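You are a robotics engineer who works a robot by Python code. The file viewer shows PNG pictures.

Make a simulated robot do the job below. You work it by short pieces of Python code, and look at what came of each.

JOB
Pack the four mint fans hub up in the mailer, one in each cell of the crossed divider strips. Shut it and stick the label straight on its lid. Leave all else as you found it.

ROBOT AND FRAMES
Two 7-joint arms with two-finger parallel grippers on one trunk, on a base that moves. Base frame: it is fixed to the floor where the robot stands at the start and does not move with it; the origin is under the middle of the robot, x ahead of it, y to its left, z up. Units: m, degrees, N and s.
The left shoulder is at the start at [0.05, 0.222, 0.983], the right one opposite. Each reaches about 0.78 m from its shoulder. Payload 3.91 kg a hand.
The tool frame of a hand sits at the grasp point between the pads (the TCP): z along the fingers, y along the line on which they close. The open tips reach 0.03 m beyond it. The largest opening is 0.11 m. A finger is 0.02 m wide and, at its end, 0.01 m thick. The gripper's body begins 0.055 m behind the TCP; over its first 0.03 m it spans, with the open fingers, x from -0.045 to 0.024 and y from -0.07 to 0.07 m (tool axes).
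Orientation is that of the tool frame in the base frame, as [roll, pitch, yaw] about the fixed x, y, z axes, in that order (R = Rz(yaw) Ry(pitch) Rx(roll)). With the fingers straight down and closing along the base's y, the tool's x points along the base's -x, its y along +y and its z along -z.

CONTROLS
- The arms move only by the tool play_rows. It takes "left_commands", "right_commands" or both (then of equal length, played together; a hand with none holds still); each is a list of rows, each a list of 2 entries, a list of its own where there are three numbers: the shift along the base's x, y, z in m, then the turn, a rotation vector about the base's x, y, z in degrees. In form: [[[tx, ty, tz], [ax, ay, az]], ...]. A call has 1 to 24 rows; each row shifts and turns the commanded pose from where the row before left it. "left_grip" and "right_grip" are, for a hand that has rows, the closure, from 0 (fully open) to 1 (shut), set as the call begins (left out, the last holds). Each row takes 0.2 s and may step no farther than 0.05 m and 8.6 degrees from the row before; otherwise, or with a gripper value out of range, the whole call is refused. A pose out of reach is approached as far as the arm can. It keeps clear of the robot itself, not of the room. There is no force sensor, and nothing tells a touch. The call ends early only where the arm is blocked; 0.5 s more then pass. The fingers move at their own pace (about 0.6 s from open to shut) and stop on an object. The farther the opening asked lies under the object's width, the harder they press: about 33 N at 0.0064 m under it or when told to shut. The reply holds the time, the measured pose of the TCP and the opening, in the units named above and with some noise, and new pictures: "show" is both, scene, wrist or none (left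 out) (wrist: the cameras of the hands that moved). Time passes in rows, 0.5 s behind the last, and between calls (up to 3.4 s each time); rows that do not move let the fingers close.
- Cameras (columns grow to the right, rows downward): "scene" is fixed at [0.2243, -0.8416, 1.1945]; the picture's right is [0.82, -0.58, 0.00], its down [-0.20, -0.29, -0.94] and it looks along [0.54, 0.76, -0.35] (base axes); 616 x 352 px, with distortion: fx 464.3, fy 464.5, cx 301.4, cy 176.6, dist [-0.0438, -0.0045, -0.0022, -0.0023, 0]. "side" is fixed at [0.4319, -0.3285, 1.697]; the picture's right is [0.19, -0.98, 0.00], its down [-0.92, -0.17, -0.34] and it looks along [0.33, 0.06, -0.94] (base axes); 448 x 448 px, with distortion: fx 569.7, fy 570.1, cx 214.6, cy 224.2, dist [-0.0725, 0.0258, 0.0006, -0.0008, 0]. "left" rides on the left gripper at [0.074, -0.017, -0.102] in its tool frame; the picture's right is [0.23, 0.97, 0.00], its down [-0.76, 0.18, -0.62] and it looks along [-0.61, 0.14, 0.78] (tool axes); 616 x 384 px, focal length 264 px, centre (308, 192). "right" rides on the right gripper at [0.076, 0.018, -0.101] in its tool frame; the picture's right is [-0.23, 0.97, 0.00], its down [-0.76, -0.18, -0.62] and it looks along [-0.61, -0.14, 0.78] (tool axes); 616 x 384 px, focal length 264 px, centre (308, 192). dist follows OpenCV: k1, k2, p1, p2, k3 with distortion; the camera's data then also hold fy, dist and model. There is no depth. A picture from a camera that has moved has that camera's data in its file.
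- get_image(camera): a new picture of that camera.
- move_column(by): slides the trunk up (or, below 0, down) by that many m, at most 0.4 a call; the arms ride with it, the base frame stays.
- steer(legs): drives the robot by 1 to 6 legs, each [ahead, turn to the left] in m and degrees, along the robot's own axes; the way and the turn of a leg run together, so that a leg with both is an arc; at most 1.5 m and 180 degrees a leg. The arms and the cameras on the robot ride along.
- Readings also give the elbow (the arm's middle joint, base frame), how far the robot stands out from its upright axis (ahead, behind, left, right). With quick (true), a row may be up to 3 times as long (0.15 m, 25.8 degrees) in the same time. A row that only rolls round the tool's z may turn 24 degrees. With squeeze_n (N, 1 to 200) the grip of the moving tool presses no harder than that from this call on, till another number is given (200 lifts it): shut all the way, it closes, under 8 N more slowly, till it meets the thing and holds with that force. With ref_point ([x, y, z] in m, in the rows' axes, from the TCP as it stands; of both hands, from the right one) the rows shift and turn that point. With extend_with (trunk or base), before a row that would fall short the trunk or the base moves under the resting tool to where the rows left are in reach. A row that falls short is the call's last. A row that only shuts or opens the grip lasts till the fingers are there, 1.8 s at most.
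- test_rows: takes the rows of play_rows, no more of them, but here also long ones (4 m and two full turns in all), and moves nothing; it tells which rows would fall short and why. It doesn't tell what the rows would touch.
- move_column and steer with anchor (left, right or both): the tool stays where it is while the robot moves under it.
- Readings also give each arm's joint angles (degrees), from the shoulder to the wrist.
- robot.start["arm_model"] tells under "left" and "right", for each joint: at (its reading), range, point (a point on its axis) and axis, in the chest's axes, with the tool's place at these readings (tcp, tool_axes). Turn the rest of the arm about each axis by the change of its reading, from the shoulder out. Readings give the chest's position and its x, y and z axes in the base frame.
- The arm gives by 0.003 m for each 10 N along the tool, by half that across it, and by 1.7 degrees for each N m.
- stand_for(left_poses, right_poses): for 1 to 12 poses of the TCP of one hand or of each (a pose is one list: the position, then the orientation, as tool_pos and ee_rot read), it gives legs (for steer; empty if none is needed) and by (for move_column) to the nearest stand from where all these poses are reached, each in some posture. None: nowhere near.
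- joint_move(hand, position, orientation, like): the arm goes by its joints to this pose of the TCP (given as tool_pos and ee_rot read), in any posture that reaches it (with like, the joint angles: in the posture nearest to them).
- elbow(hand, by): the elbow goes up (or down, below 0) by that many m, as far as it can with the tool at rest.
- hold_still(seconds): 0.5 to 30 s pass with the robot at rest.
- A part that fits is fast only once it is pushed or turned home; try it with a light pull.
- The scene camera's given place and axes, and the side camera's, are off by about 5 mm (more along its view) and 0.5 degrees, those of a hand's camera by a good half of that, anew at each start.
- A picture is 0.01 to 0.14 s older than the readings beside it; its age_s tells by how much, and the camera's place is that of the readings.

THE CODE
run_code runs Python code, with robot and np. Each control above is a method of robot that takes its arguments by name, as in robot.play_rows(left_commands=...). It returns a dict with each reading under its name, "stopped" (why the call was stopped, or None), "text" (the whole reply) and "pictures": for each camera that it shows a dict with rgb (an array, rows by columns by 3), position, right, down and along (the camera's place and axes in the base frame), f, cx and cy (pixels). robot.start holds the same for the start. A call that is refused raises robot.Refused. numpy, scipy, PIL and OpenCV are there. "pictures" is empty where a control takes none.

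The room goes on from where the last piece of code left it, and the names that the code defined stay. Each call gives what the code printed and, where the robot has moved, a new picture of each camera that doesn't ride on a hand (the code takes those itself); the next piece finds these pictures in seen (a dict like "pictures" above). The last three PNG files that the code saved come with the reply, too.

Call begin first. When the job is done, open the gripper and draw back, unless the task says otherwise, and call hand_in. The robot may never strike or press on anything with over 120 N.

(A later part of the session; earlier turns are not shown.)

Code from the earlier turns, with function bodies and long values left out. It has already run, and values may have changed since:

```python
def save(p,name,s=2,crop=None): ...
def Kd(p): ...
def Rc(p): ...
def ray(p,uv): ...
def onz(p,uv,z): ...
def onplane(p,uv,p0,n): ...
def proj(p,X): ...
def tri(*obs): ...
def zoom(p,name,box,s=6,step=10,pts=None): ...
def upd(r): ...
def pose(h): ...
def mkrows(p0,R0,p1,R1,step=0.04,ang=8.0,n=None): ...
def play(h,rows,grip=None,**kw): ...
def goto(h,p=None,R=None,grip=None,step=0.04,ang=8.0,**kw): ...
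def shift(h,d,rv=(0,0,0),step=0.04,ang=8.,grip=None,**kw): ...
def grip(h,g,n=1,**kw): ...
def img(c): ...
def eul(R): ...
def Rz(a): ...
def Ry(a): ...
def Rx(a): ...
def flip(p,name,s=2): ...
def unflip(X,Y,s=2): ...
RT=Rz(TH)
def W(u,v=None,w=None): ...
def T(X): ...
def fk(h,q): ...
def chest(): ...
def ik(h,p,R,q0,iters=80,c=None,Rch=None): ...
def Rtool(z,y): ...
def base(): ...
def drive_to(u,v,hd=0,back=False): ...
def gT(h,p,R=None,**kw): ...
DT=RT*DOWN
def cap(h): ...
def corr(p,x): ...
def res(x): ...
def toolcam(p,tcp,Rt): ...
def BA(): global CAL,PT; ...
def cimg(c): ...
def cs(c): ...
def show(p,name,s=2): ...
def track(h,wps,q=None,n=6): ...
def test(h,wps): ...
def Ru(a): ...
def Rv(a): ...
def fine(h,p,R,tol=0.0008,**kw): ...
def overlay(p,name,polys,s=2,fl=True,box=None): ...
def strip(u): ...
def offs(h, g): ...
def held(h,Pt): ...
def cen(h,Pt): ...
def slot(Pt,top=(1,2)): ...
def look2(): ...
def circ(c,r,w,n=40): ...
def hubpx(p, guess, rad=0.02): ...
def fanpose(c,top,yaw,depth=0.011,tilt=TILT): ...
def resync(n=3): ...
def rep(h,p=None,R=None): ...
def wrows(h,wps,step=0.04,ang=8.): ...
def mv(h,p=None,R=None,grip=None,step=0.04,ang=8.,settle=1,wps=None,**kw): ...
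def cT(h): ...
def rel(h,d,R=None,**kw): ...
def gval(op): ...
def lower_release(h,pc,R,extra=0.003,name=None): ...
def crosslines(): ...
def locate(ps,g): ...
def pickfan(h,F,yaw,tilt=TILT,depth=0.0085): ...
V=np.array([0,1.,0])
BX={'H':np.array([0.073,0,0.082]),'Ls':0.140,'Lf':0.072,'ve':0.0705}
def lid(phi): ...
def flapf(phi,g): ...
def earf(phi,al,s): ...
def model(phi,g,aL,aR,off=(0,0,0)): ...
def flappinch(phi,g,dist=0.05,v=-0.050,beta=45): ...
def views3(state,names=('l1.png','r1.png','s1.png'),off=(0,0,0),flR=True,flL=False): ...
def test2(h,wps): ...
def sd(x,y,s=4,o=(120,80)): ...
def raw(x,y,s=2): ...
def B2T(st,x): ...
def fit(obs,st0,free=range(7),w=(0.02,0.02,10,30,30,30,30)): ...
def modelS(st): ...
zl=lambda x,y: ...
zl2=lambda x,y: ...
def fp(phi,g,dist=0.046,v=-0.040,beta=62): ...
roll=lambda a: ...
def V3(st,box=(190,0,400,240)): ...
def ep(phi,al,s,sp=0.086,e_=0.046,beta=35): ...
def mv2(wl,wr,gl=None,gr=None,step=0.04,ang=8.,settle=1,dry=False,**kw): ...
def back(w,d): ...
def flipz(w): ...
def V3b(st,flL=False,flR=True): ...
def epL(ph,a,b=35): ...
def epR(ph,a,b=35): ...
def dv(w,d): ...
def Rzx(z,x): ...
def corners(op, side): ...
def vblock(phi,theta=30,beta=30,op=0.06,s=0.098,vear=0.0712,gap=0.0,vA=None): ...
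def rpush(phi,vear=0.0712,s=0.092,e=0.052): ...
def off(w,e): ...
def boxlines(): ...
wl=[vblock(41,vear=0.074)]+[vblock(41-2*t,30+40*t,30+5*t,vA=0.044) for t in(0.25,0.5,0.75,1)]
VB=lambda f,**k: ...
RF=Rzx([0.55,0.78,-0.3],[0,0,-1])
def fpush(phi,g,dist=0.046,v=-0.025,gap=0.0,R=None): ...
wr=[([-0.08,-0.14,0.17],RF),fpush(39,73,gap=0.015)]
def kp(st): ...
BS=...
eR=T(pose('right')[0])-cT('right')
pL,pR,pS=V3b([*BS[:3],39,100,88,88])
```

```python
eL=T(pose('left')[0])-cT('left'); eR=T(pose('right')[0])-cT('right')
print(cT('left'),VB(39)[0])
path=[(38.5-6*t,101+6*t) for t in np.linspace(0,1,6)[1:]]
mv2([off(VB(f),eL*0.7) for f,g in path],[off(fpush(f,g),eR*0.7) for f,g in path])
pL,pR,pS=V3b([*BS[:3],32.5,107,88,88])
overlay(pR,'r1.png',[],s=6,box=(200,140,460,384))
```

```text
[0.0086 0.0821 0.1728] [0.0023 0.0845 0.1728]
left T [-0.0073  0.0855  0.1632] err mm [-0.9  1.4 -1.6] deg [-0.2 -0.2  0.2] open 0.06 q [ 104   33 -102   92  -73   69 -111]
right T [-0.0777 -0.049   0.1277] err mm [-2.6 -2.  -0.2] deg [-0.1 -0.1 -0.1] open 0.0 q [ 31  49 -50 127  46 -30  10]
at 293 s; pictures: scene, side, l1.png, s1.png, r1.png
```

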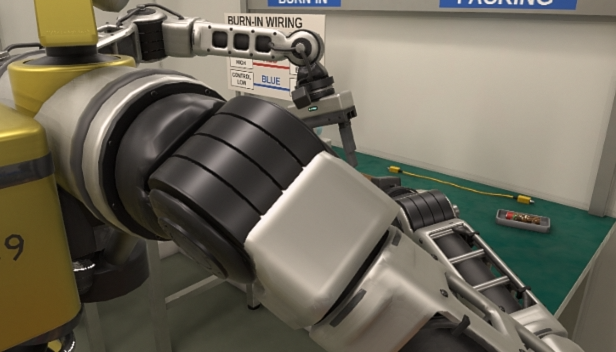

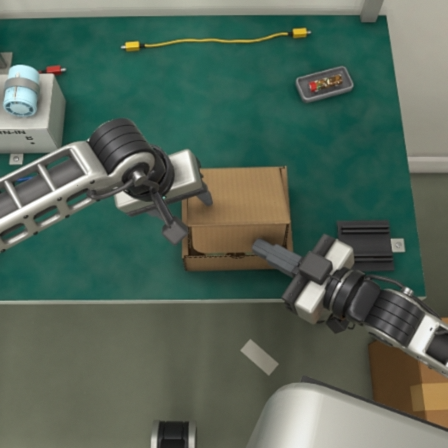

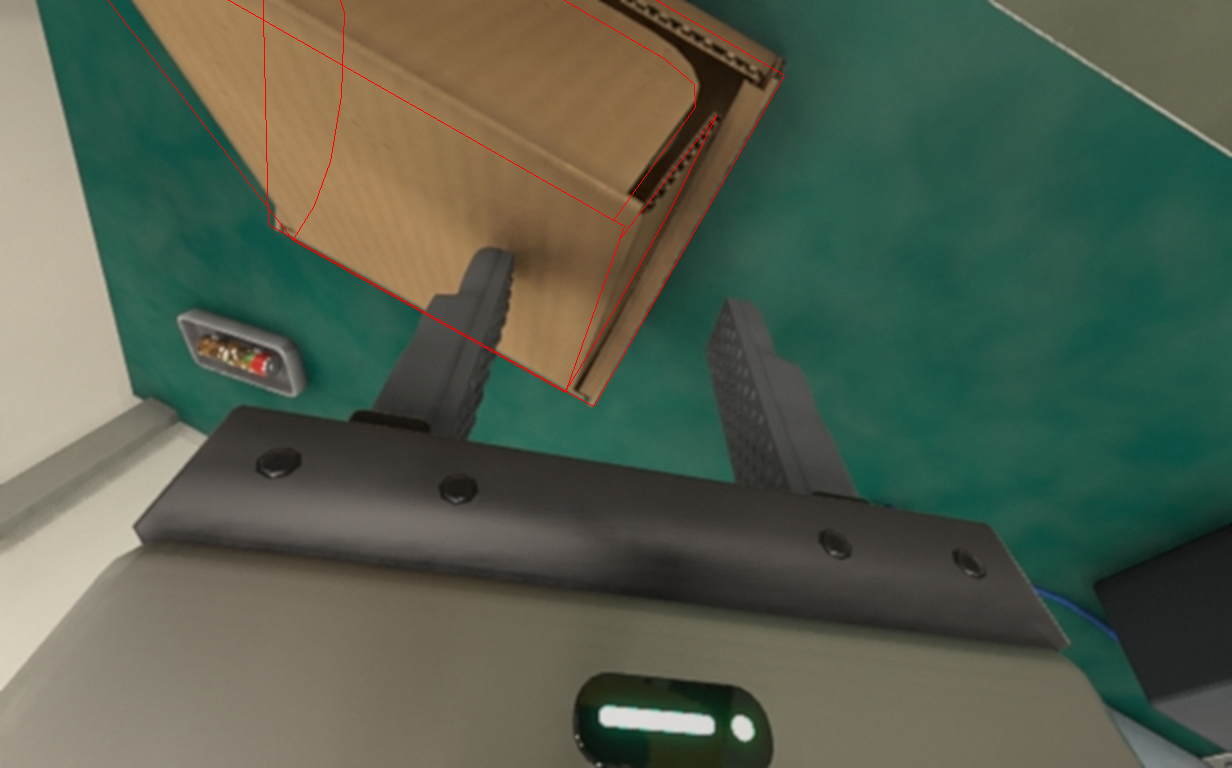

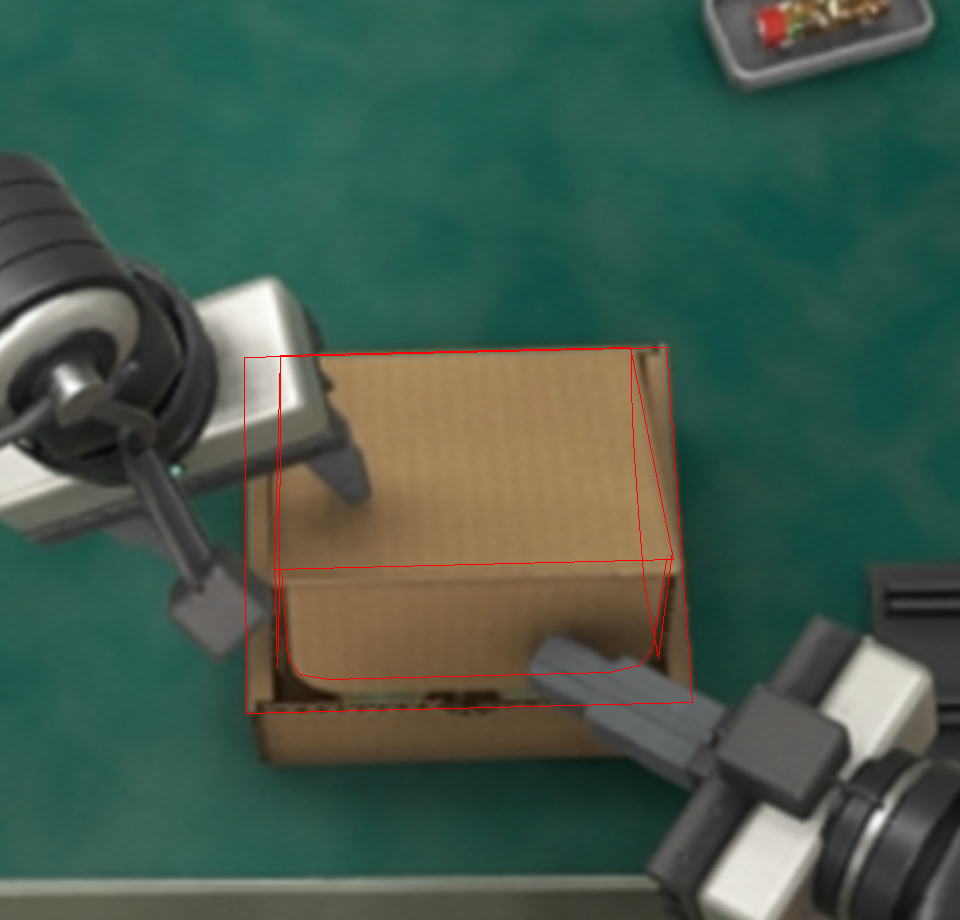

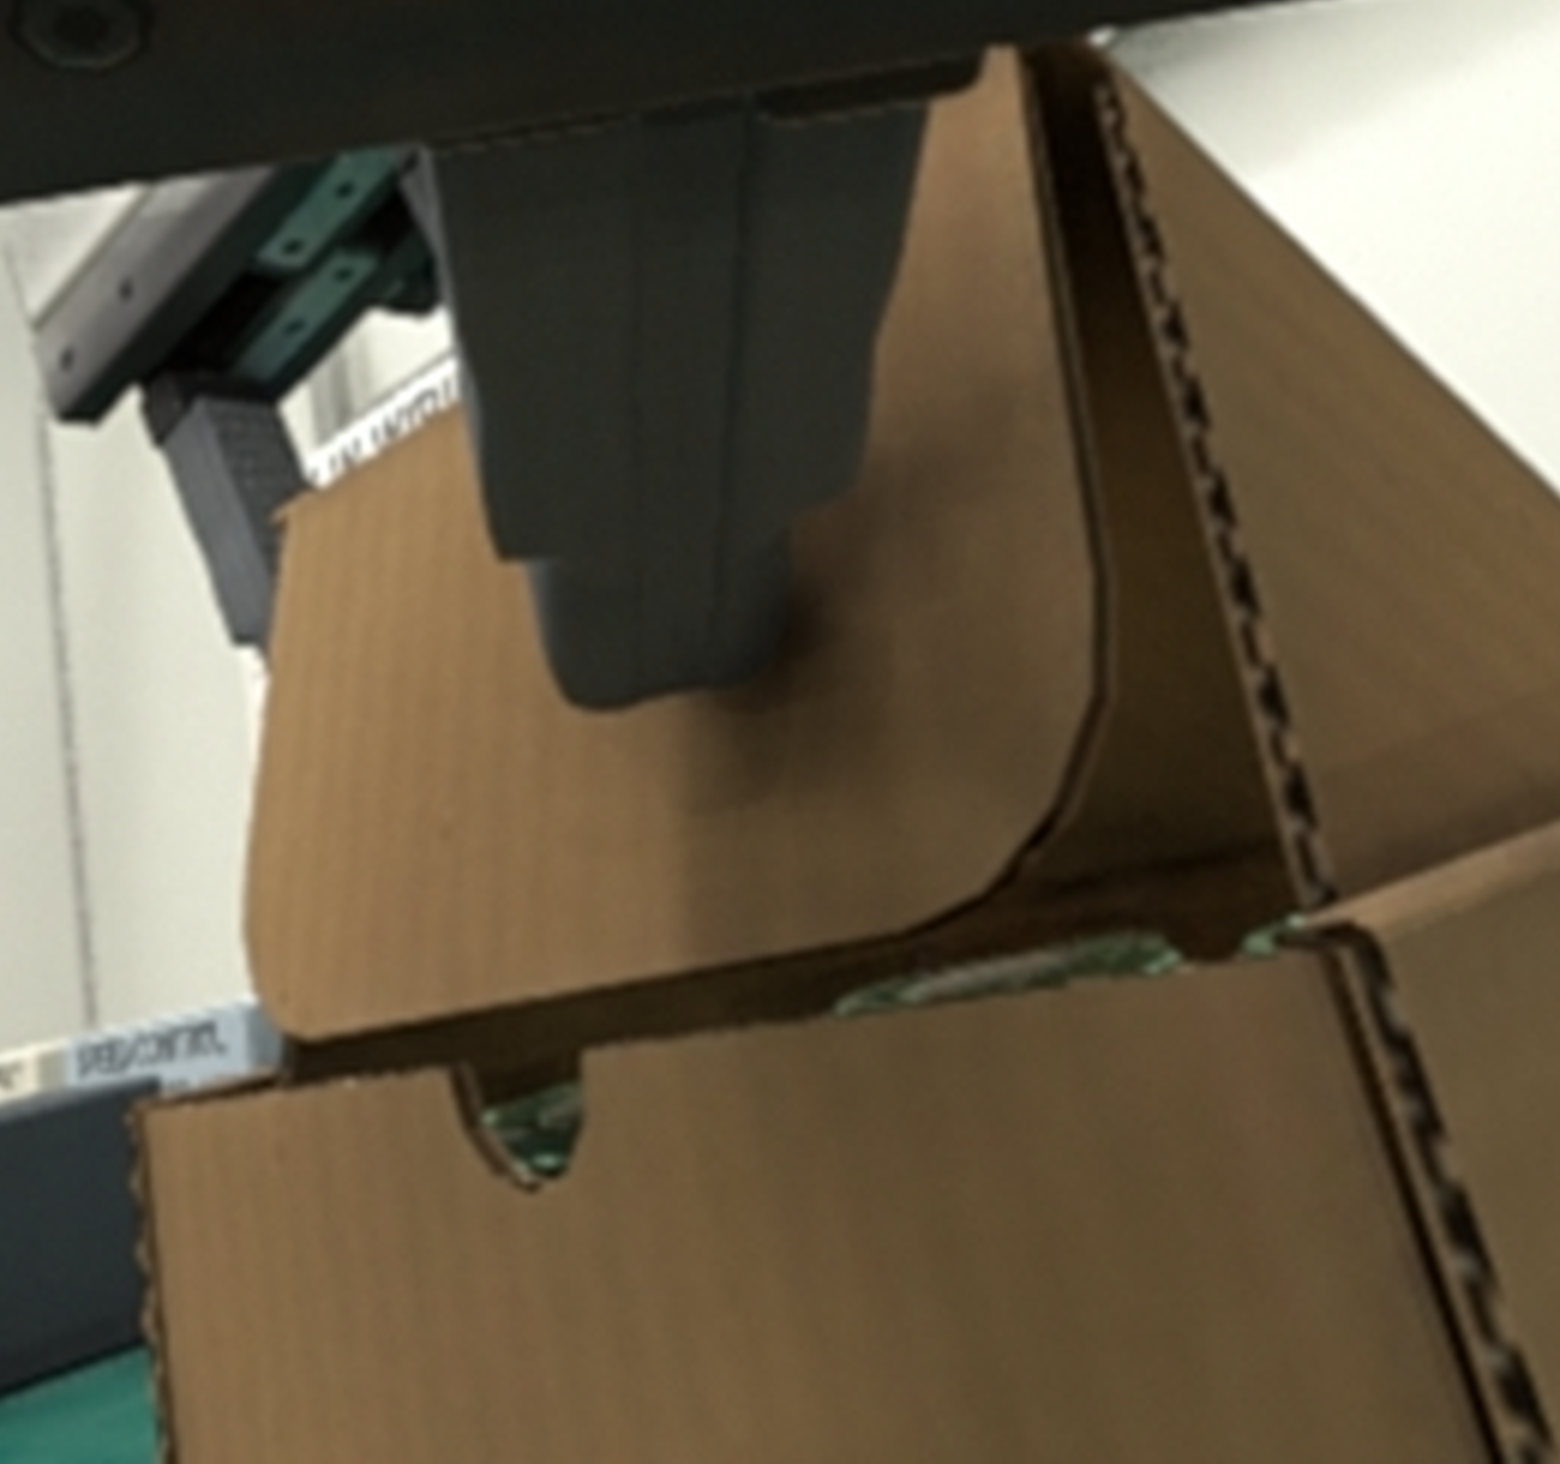

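```python
path=[(32,108.5)]+[(f,108.5) for f in np.arange(31,24.9,-1.)]
mv2([off(VB(f),eL*0.7) for f,g in path],[off(fpush(f,g),eR*0.7) for f,g in path])
pL,pR,pS=V3b([*BS[:3],25,107,88,88])
overlay(pR,'r1.png',[],s=4,box=(200,140,460,384))
```

```text
left T [-0.0167  0.0852  0.152 ] err mm [-0.8  1.2 -0.8] deg [-0.1 -0.2 -0.1] open 0.06 q [ 104   36 -104  101  -83   62 -104]
right T [-0.0788 -0.0482  0.1097] err mm [-1.5 -1.1  1. ] deg [-0.2 -0.1 -0.1] open 0.0 q [ 29  49 -51 125  44 -27   9]
at 295 s; pictures: scene, side, l1.png, s1.png, r1.png
```

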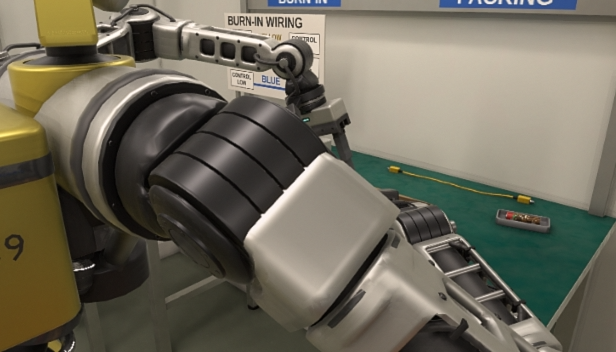

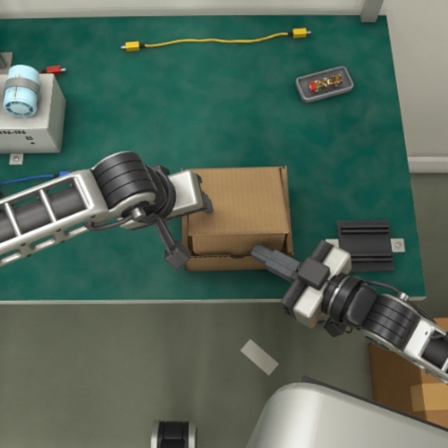

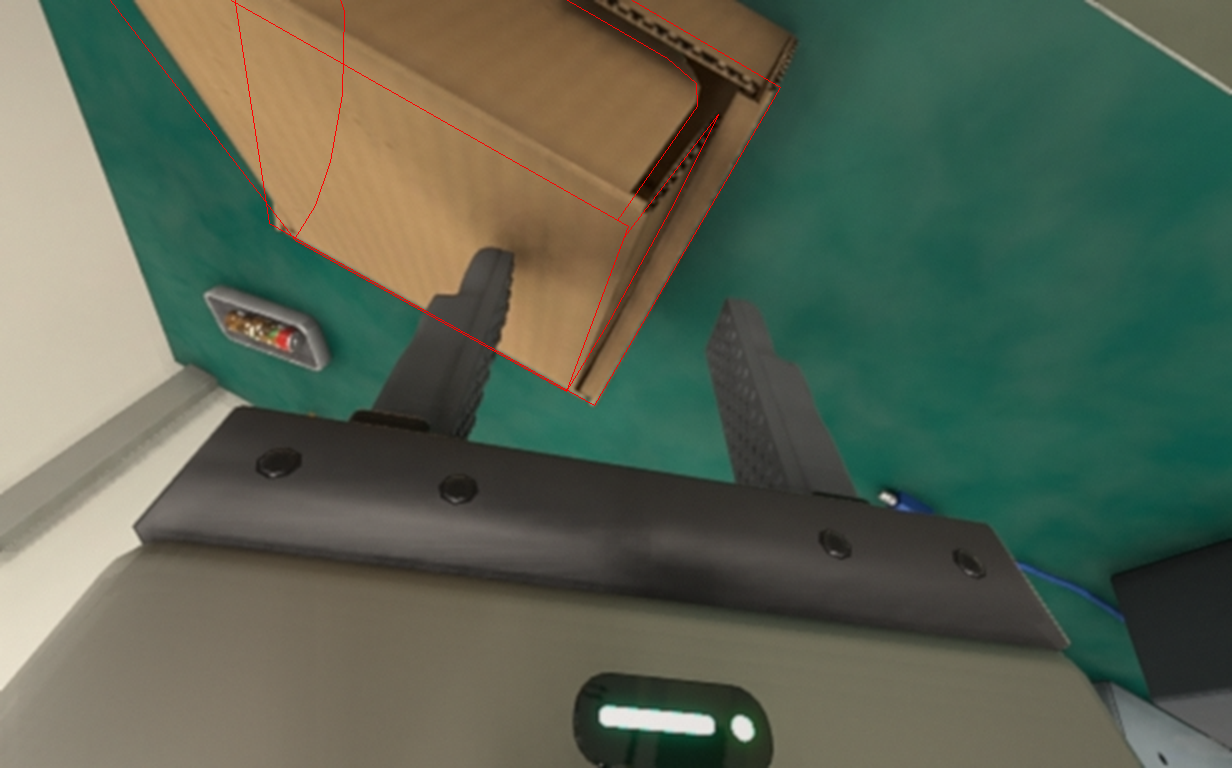

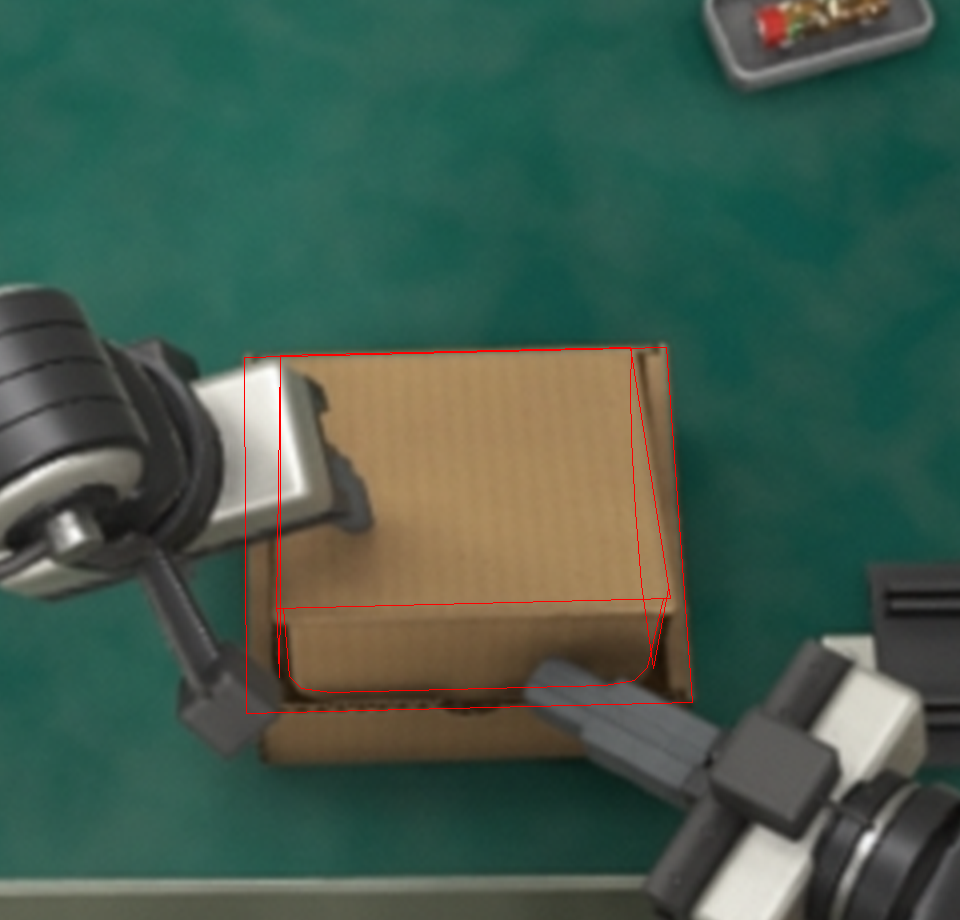

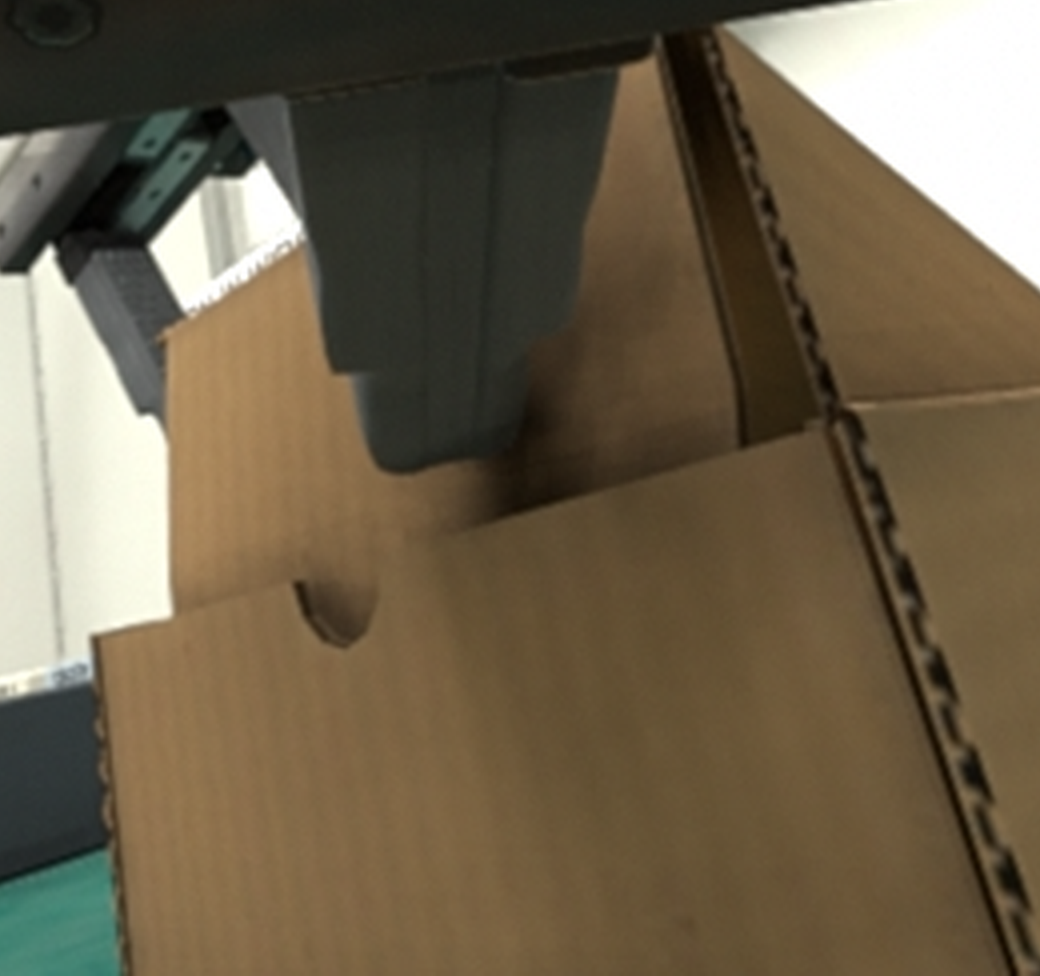

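```python
rel('right',[-0.03,-0.05,0.01],step=0.012)
mv('left',wps=[off(VB(f),eL*0.7) for f in np.arange(23.5,3.9,-1.5)])
pL,pR,pS=V3b([*BS[:3],4,90,88,88])
```

```text
right T [-0.1096 -0.0983  0.1183] err mm [-2.4 -1.2 -0.4] deg [-0.2 -0.1 -0.2] open 0.0 q [ 25  64 -49 132  50 -19   8]
left T [-0.0338  0.084   0.1142] err mm [-0.4  0.4  0.2] deg [-0.2 -0.1  0.2] open 0.0606 q [ 102   40 -112  120 -124   54  -78]
at 300 s; pictures: scene, side, l1.png, r1.png, s1.png
```

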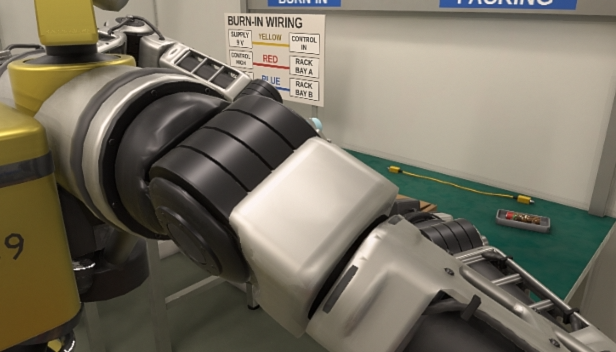

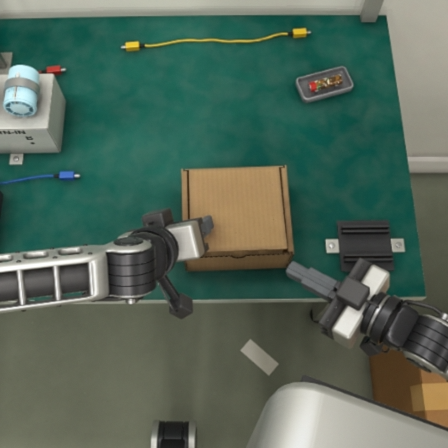

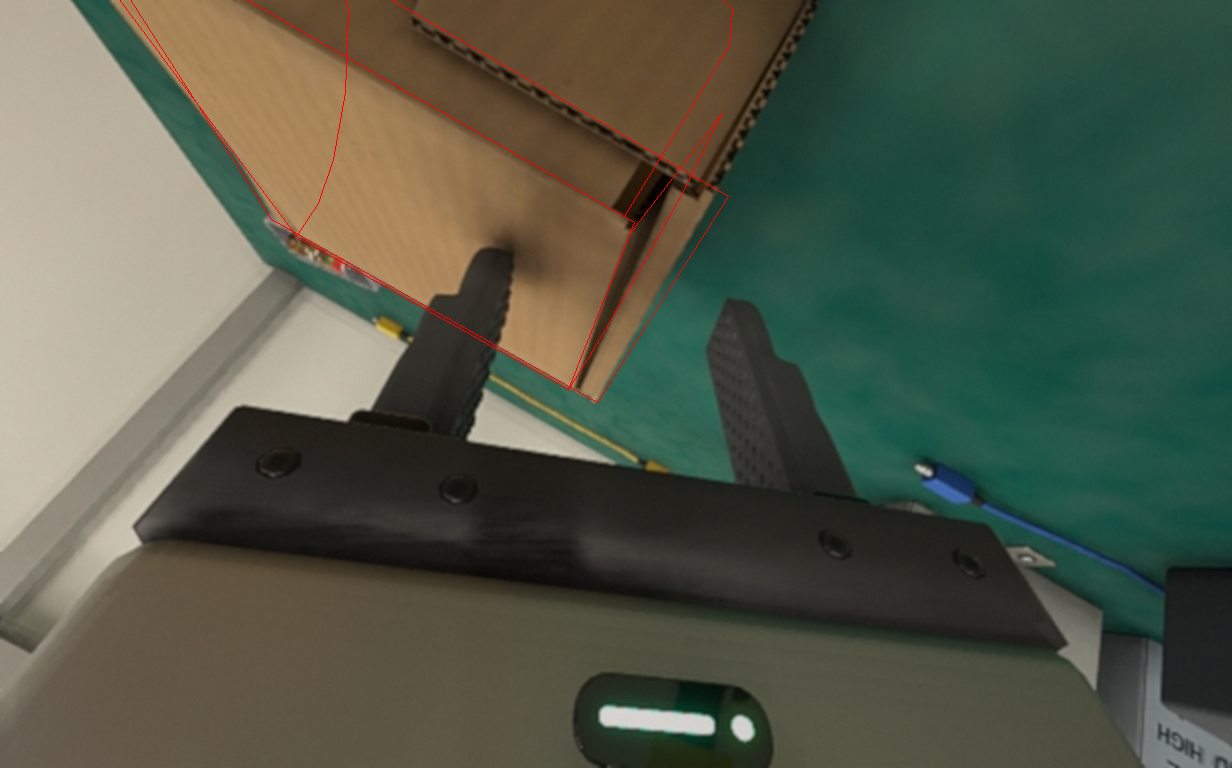

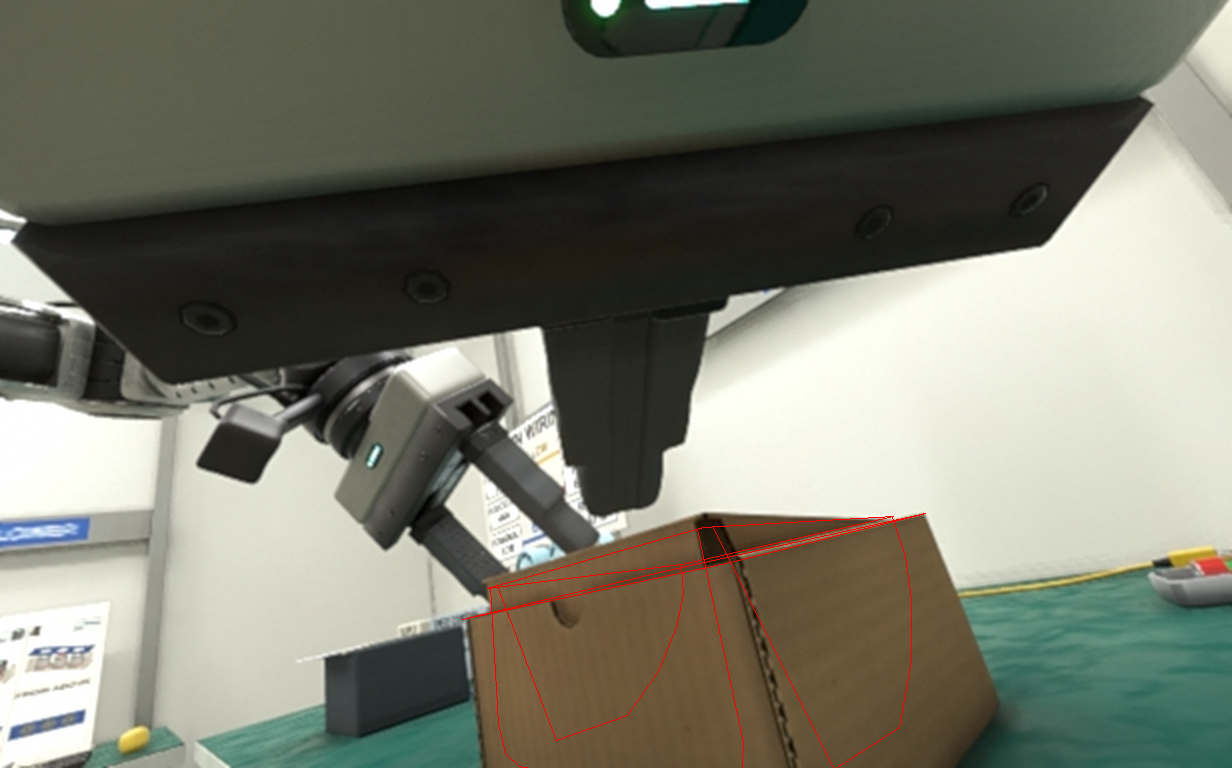

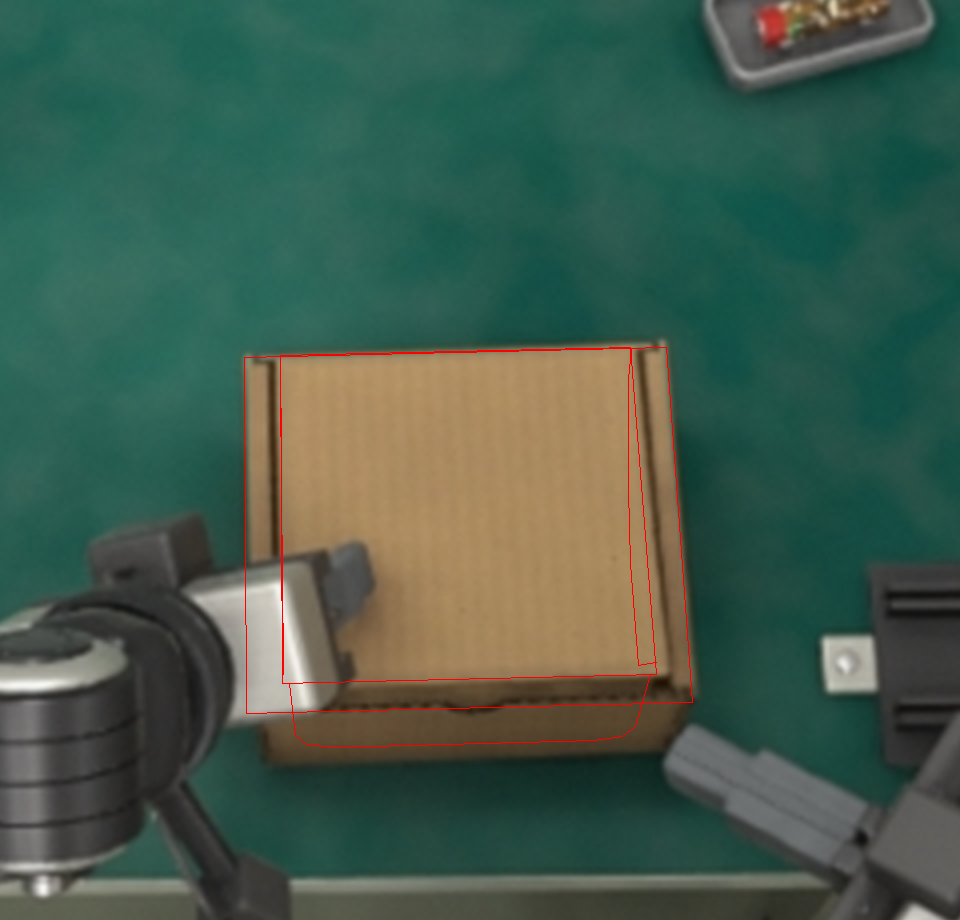

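```python
for f in (2,0.5,-0.7,-1.7):
    mv('left',*off(VB(f),eL*0.7),step=0.003,settle=2)
pL,pR,pS=V3b([*BS[:3],0,90,88,88])
overlay(pR,'r1.png',[],s=5,box=(200,220,500,384))
```

```text
left T [-0.0344  0.084   0.1076] err mm [-0.1  0.4 -2.4] deg [-0.2  0.1  0.4] open 0.0606 q [ 100   40 -112  120 -128   54  -75]
left T [-0.0354  0.0834  0.1057] err mm [-0.5 -0.1 -1.3] deg [-0.1 -0.4  0.3] open 0.0606 q [  99   40 -112  122 -133   55  -73]
left T [-0.0363  0.0836  0.1035] err mm [-1.   0.1 -1.1] deg [-0.  -0.1 -0. ] open 0.0606 q [  99   40 -112  122 -134   55  -72]
left T [-0.0363  0.0843  0.1019] err mm [-0.7  0.8 -0.7] deg [-0.2 -0.4  0. ] open 0.0606 q [  98   41 -112  122 -137   56  -71]
at 303 s; pictures: scene, side, l1.png, s1.png, r1.png
```

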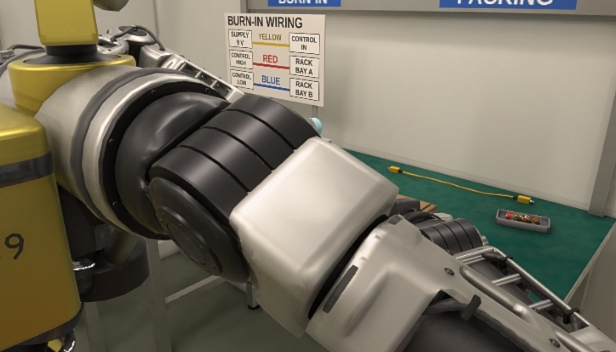

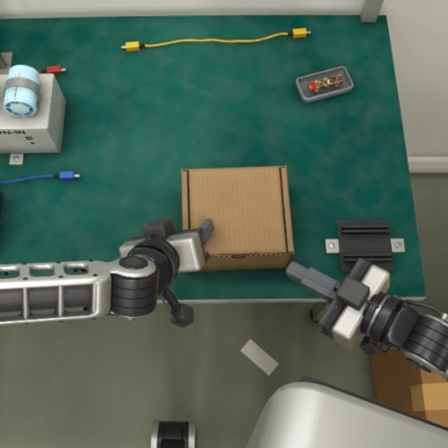

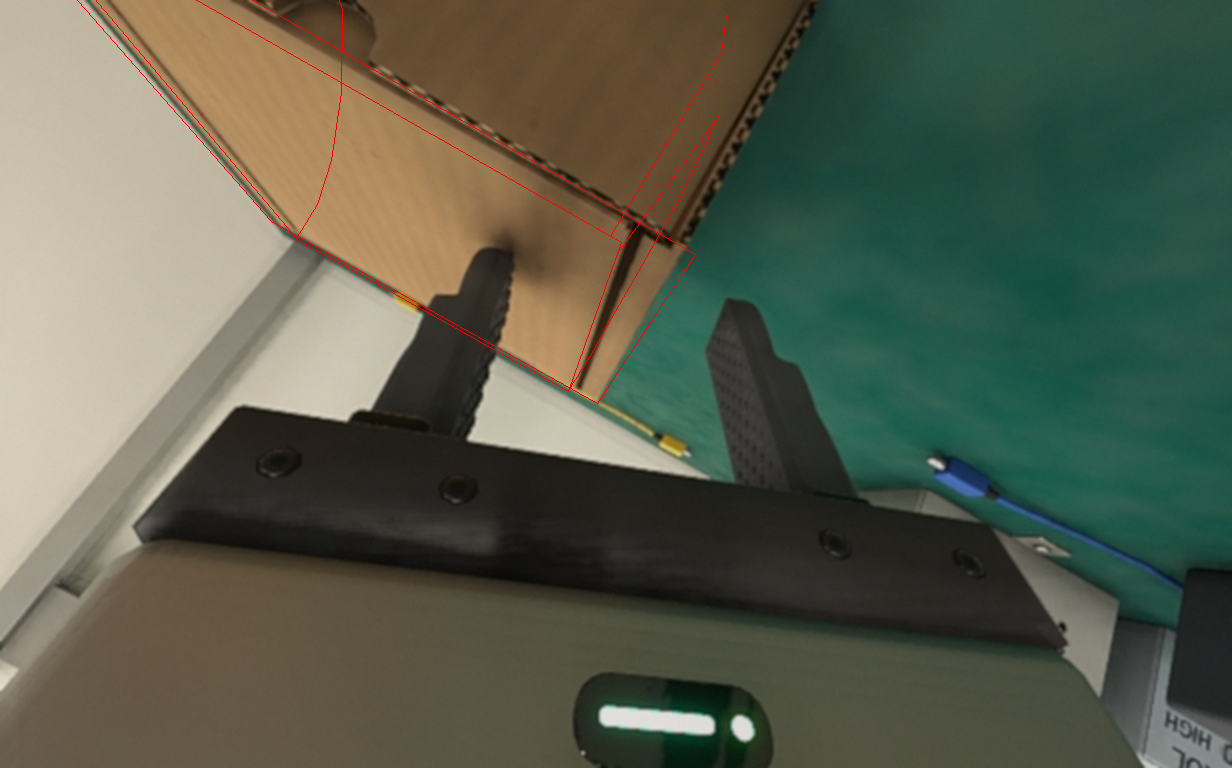

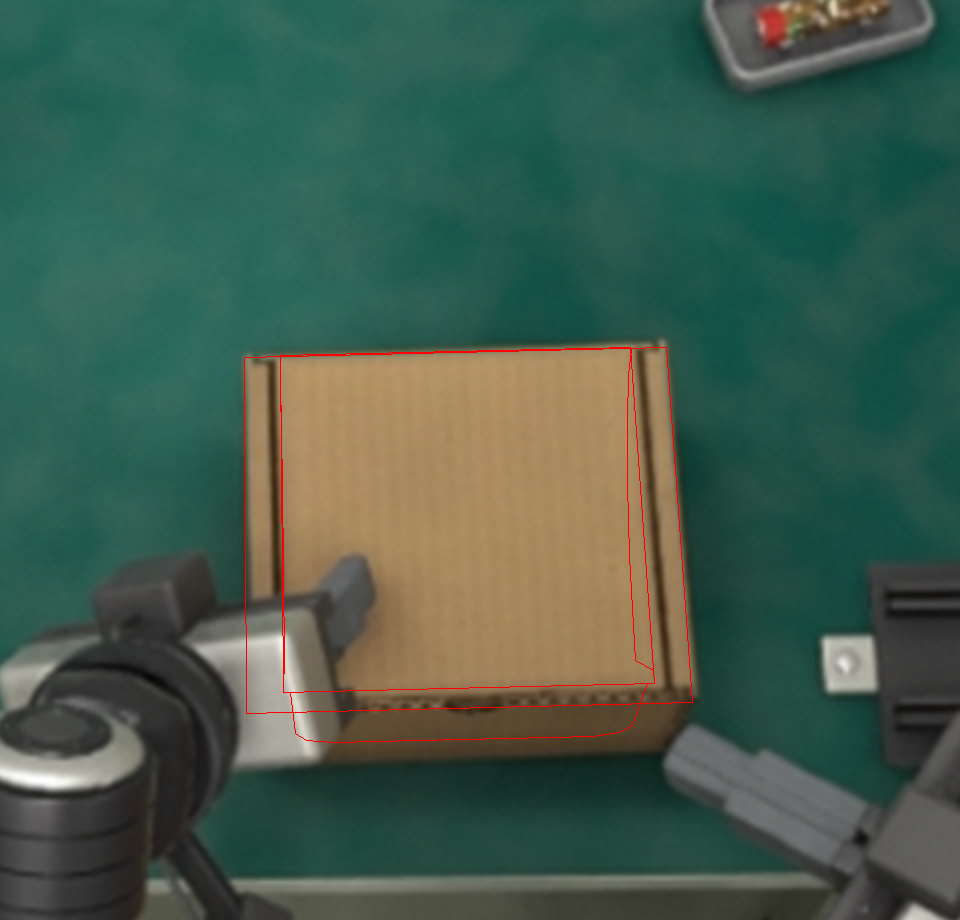

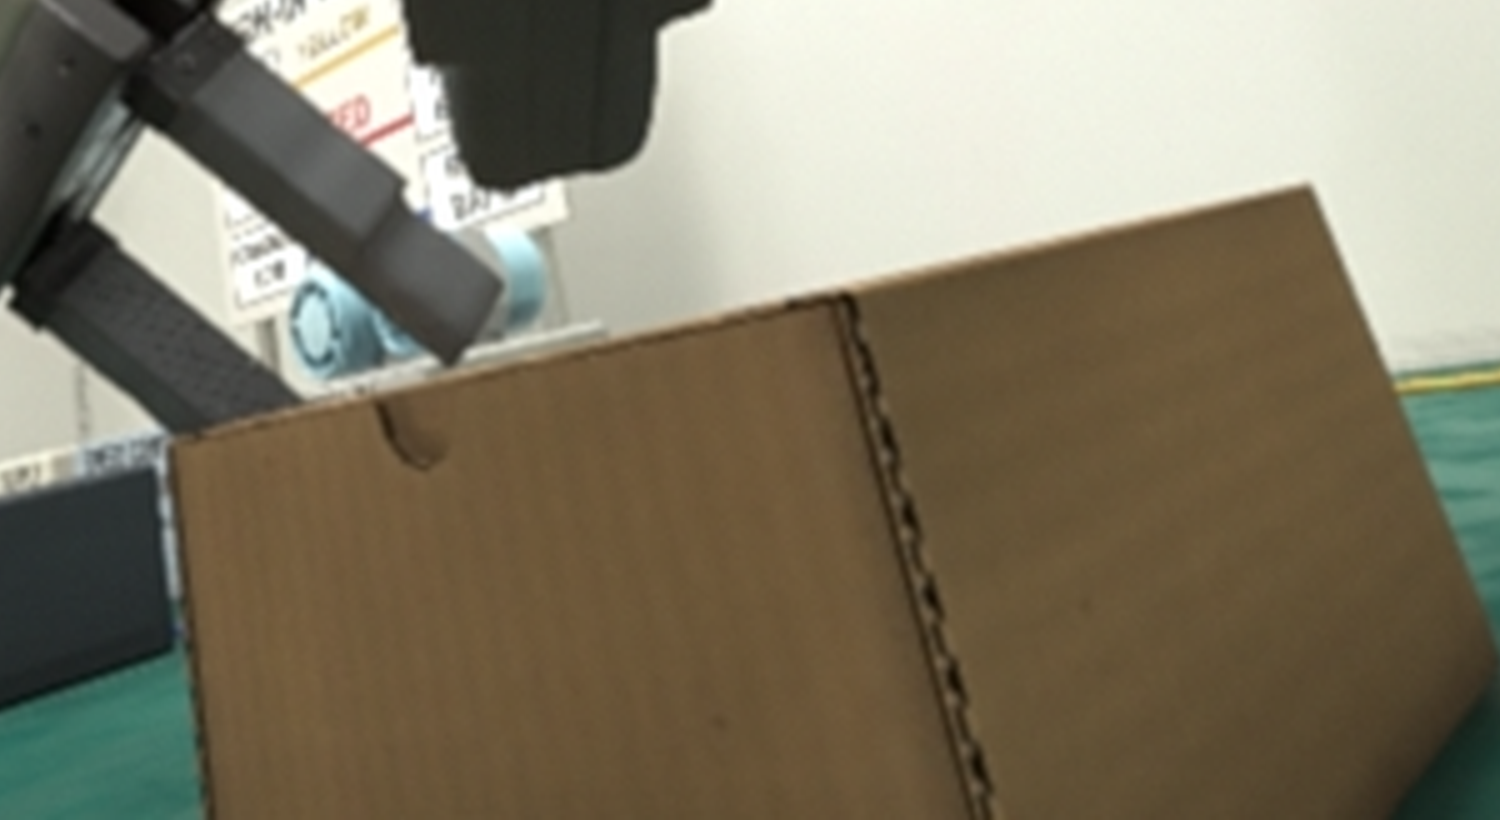

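```python
for i in range(3):
    rel('left',[0,0,-0.0012],settle=2)
    if (T(pose('left')[0])-cT('left'))[2]>0.0008: break
pR=cimg('right'); overlay(pR,'r0.png',[],s=5,box=(200,220,500,384))
rel('left',[0,0,0.03],step=0.004)
upd(robot.hold_still(seconds=3))
pR=cimg('right'); overlay(pR,'r1.png',[],s=5,box=(200,220,500,384))
pL=cimg('left'); overlay(pL,'l1.png',[],fl=False)
```

```text
left T [-0.0361  0.0847  0.1001] err mm [-0.5  1.1 -1.3] deg [-0.2 -0.4  0. ] open 0.0606 q [  98   41 -113  122 -138   56  -71]
left T [-0.0381  0.0833  0.0975] err mm [-2.5 -0.3 -2.7] deg [-0.1 -0.4 -0.1] open 0.0606 q [  98   40 -113  122 -138   55  -70]
left T [-0.0379  0.0832  0.097 ] err mm [-2.3 -0.3 -2. ] deg [-0.1 -0.4 -0.1] open 0.0606 q [  98   40 -113  122 -138   55  -70]
left T [-0.036   0.0828  0.1267] err mm [-0.5 -0.8 -2.3] deg [-0.  -0.4 -0. ] open 0.0606 q [ 102   41 -111  123 -132   56  -73]
at 310 s; pictures: scene, side, r0.png, r1.png, l1.png
```

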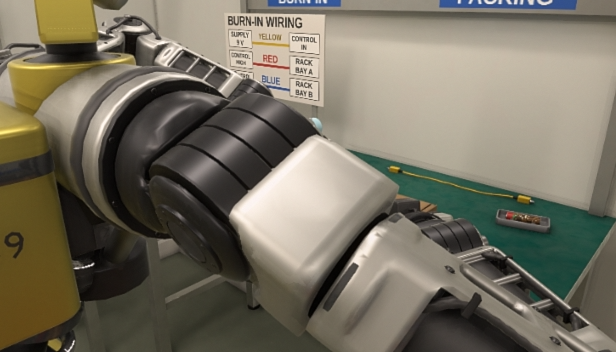

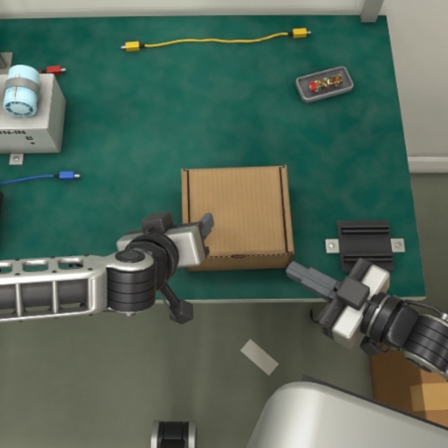

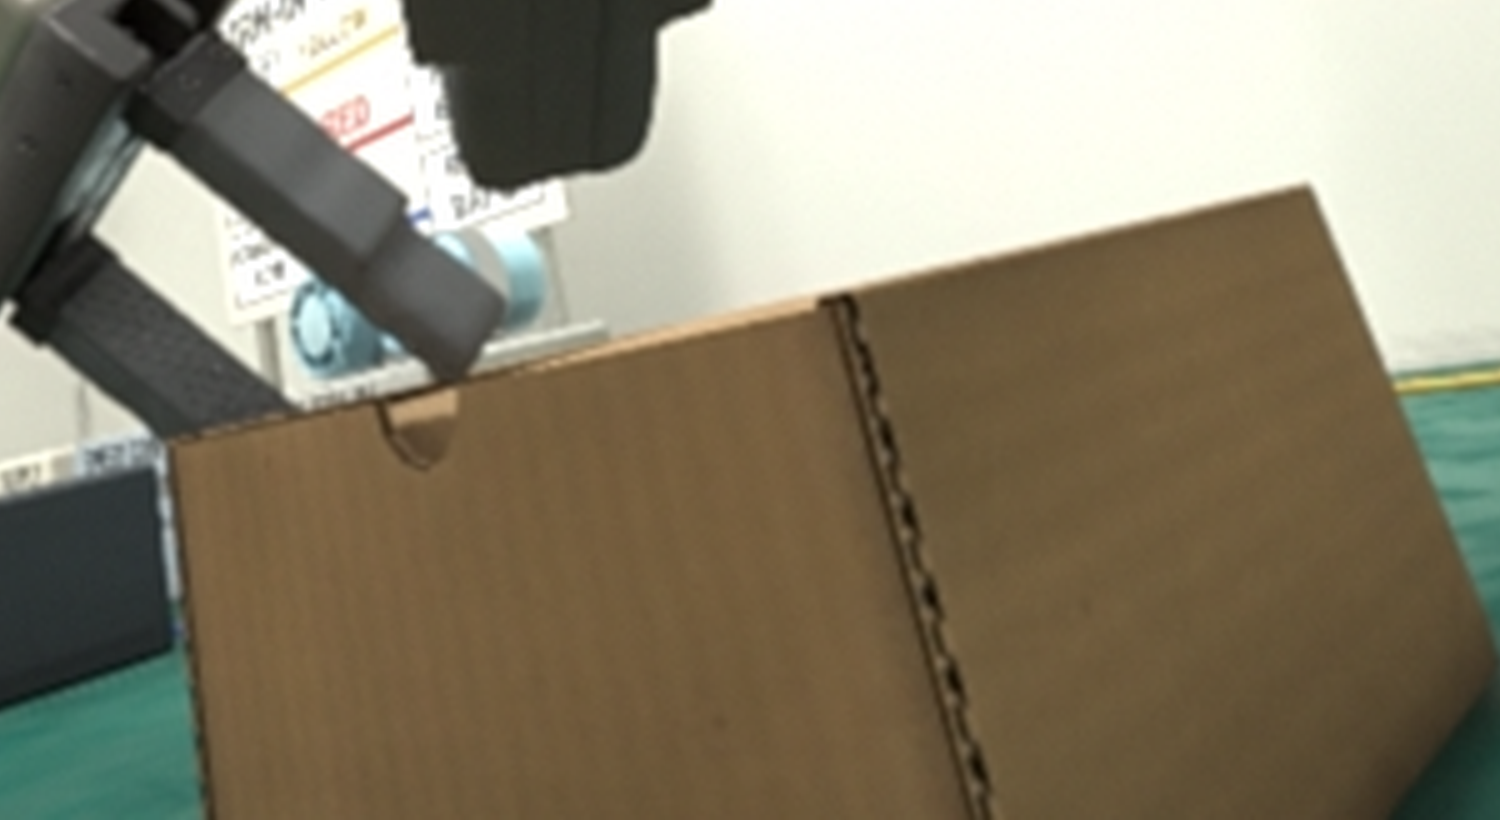

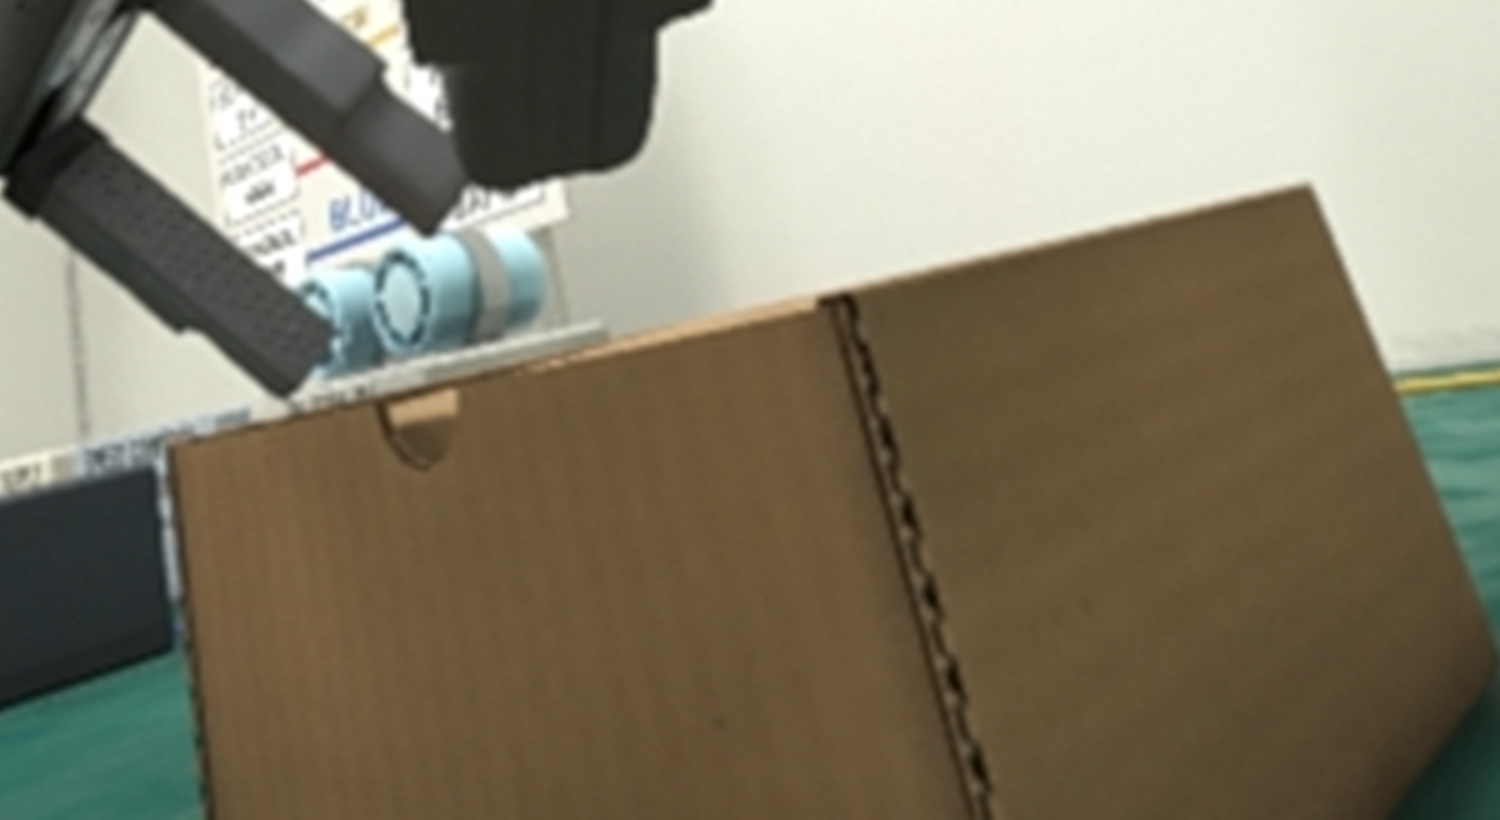

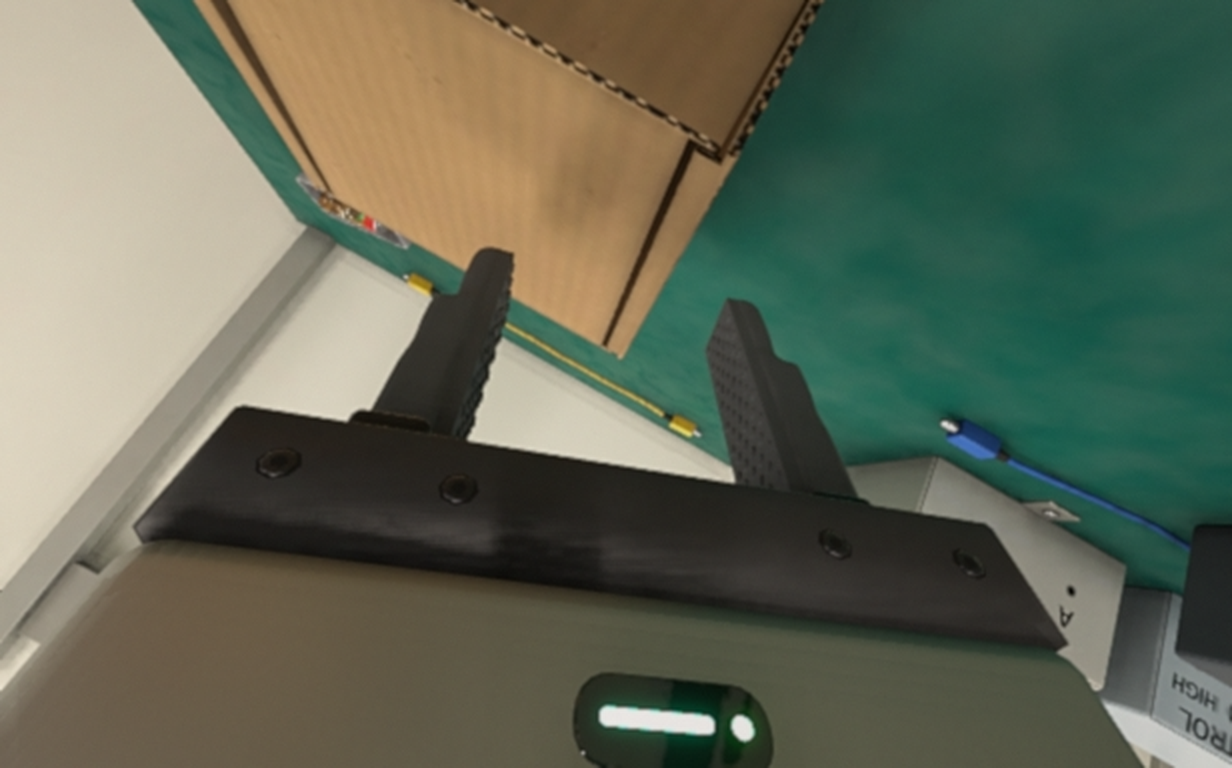

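```python
mv('right',wps=[([-0.11,-0.15,0.18],None),([-0.08,-0.2,0.22],Rzx([0.3,0.4,-0.85],[0,0,-1])),([-0.08,-0.22,0.22],Rz(20)*DT)])
mv('left',wps=[([-0.05,0.12,0.2],None),([-0.05,0.25,0.2],DT)],grip=0)
pLab=[]
mv('left',[-0.04,0.43,0.15],Rz(-10)*DT); pLab.append(cimg('left')); flip(pLab[-1],'l1.png')
mv('left',[-0.09,0.45,0.12],Rz(0)*Rv(-35)*DT); pLab.append(cimg('left')); flip(pLab[-1],'l2.png')
mv('left',wps=[([-0.08,0.38,0.16],Rz(30)*Rv(-20)*DT),([-0.05,0.37,0.12],Rz(70)*Rv(-30)*DT)]); pLab.append(cimg('left')); flip(pLab[-1],'l3.png')
```

```text
right T [-0.0812 -0.221   0.219 ] err mm [-1.2 -1.  -1. ] deg [0.1 0.  0.2] open 0.0 q [  88   50  -69  106   95 -109   36]
left T [-0.0506  0.2498  0.199 ] err mm [-0.6 -0.2 -1. ] deg [-0.2  0.  -0.3] open 0.1099 q [ 116   51 -111  100  -74   87 -134]
left T [-0.041   0.4292  0.149 ] err mm [-1.  -0.8 -1. ] deg [-0.1 -0.2 -0.1] open 0.1099 q [  92   69  -87   85  -89   95 -173]
left T [-0.0908  0.4496  0.1178] err mm [-0.8 -0.4 -2.2] deg [ 0.  -0.3  0.2] open 0.1099 q [  83  100  -90  118 -106   50 -155]
left T [-0.0508  0.3703  0.118 ] err mm [-0.8  0.3 -2. ] deg [-0.1 -0.2  0.1] open 0.1099 q [  82   63  -85  110 -121  102  -65]
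at 322 s; pictures: scene, side, l1.png, l2.png, l3.png
```

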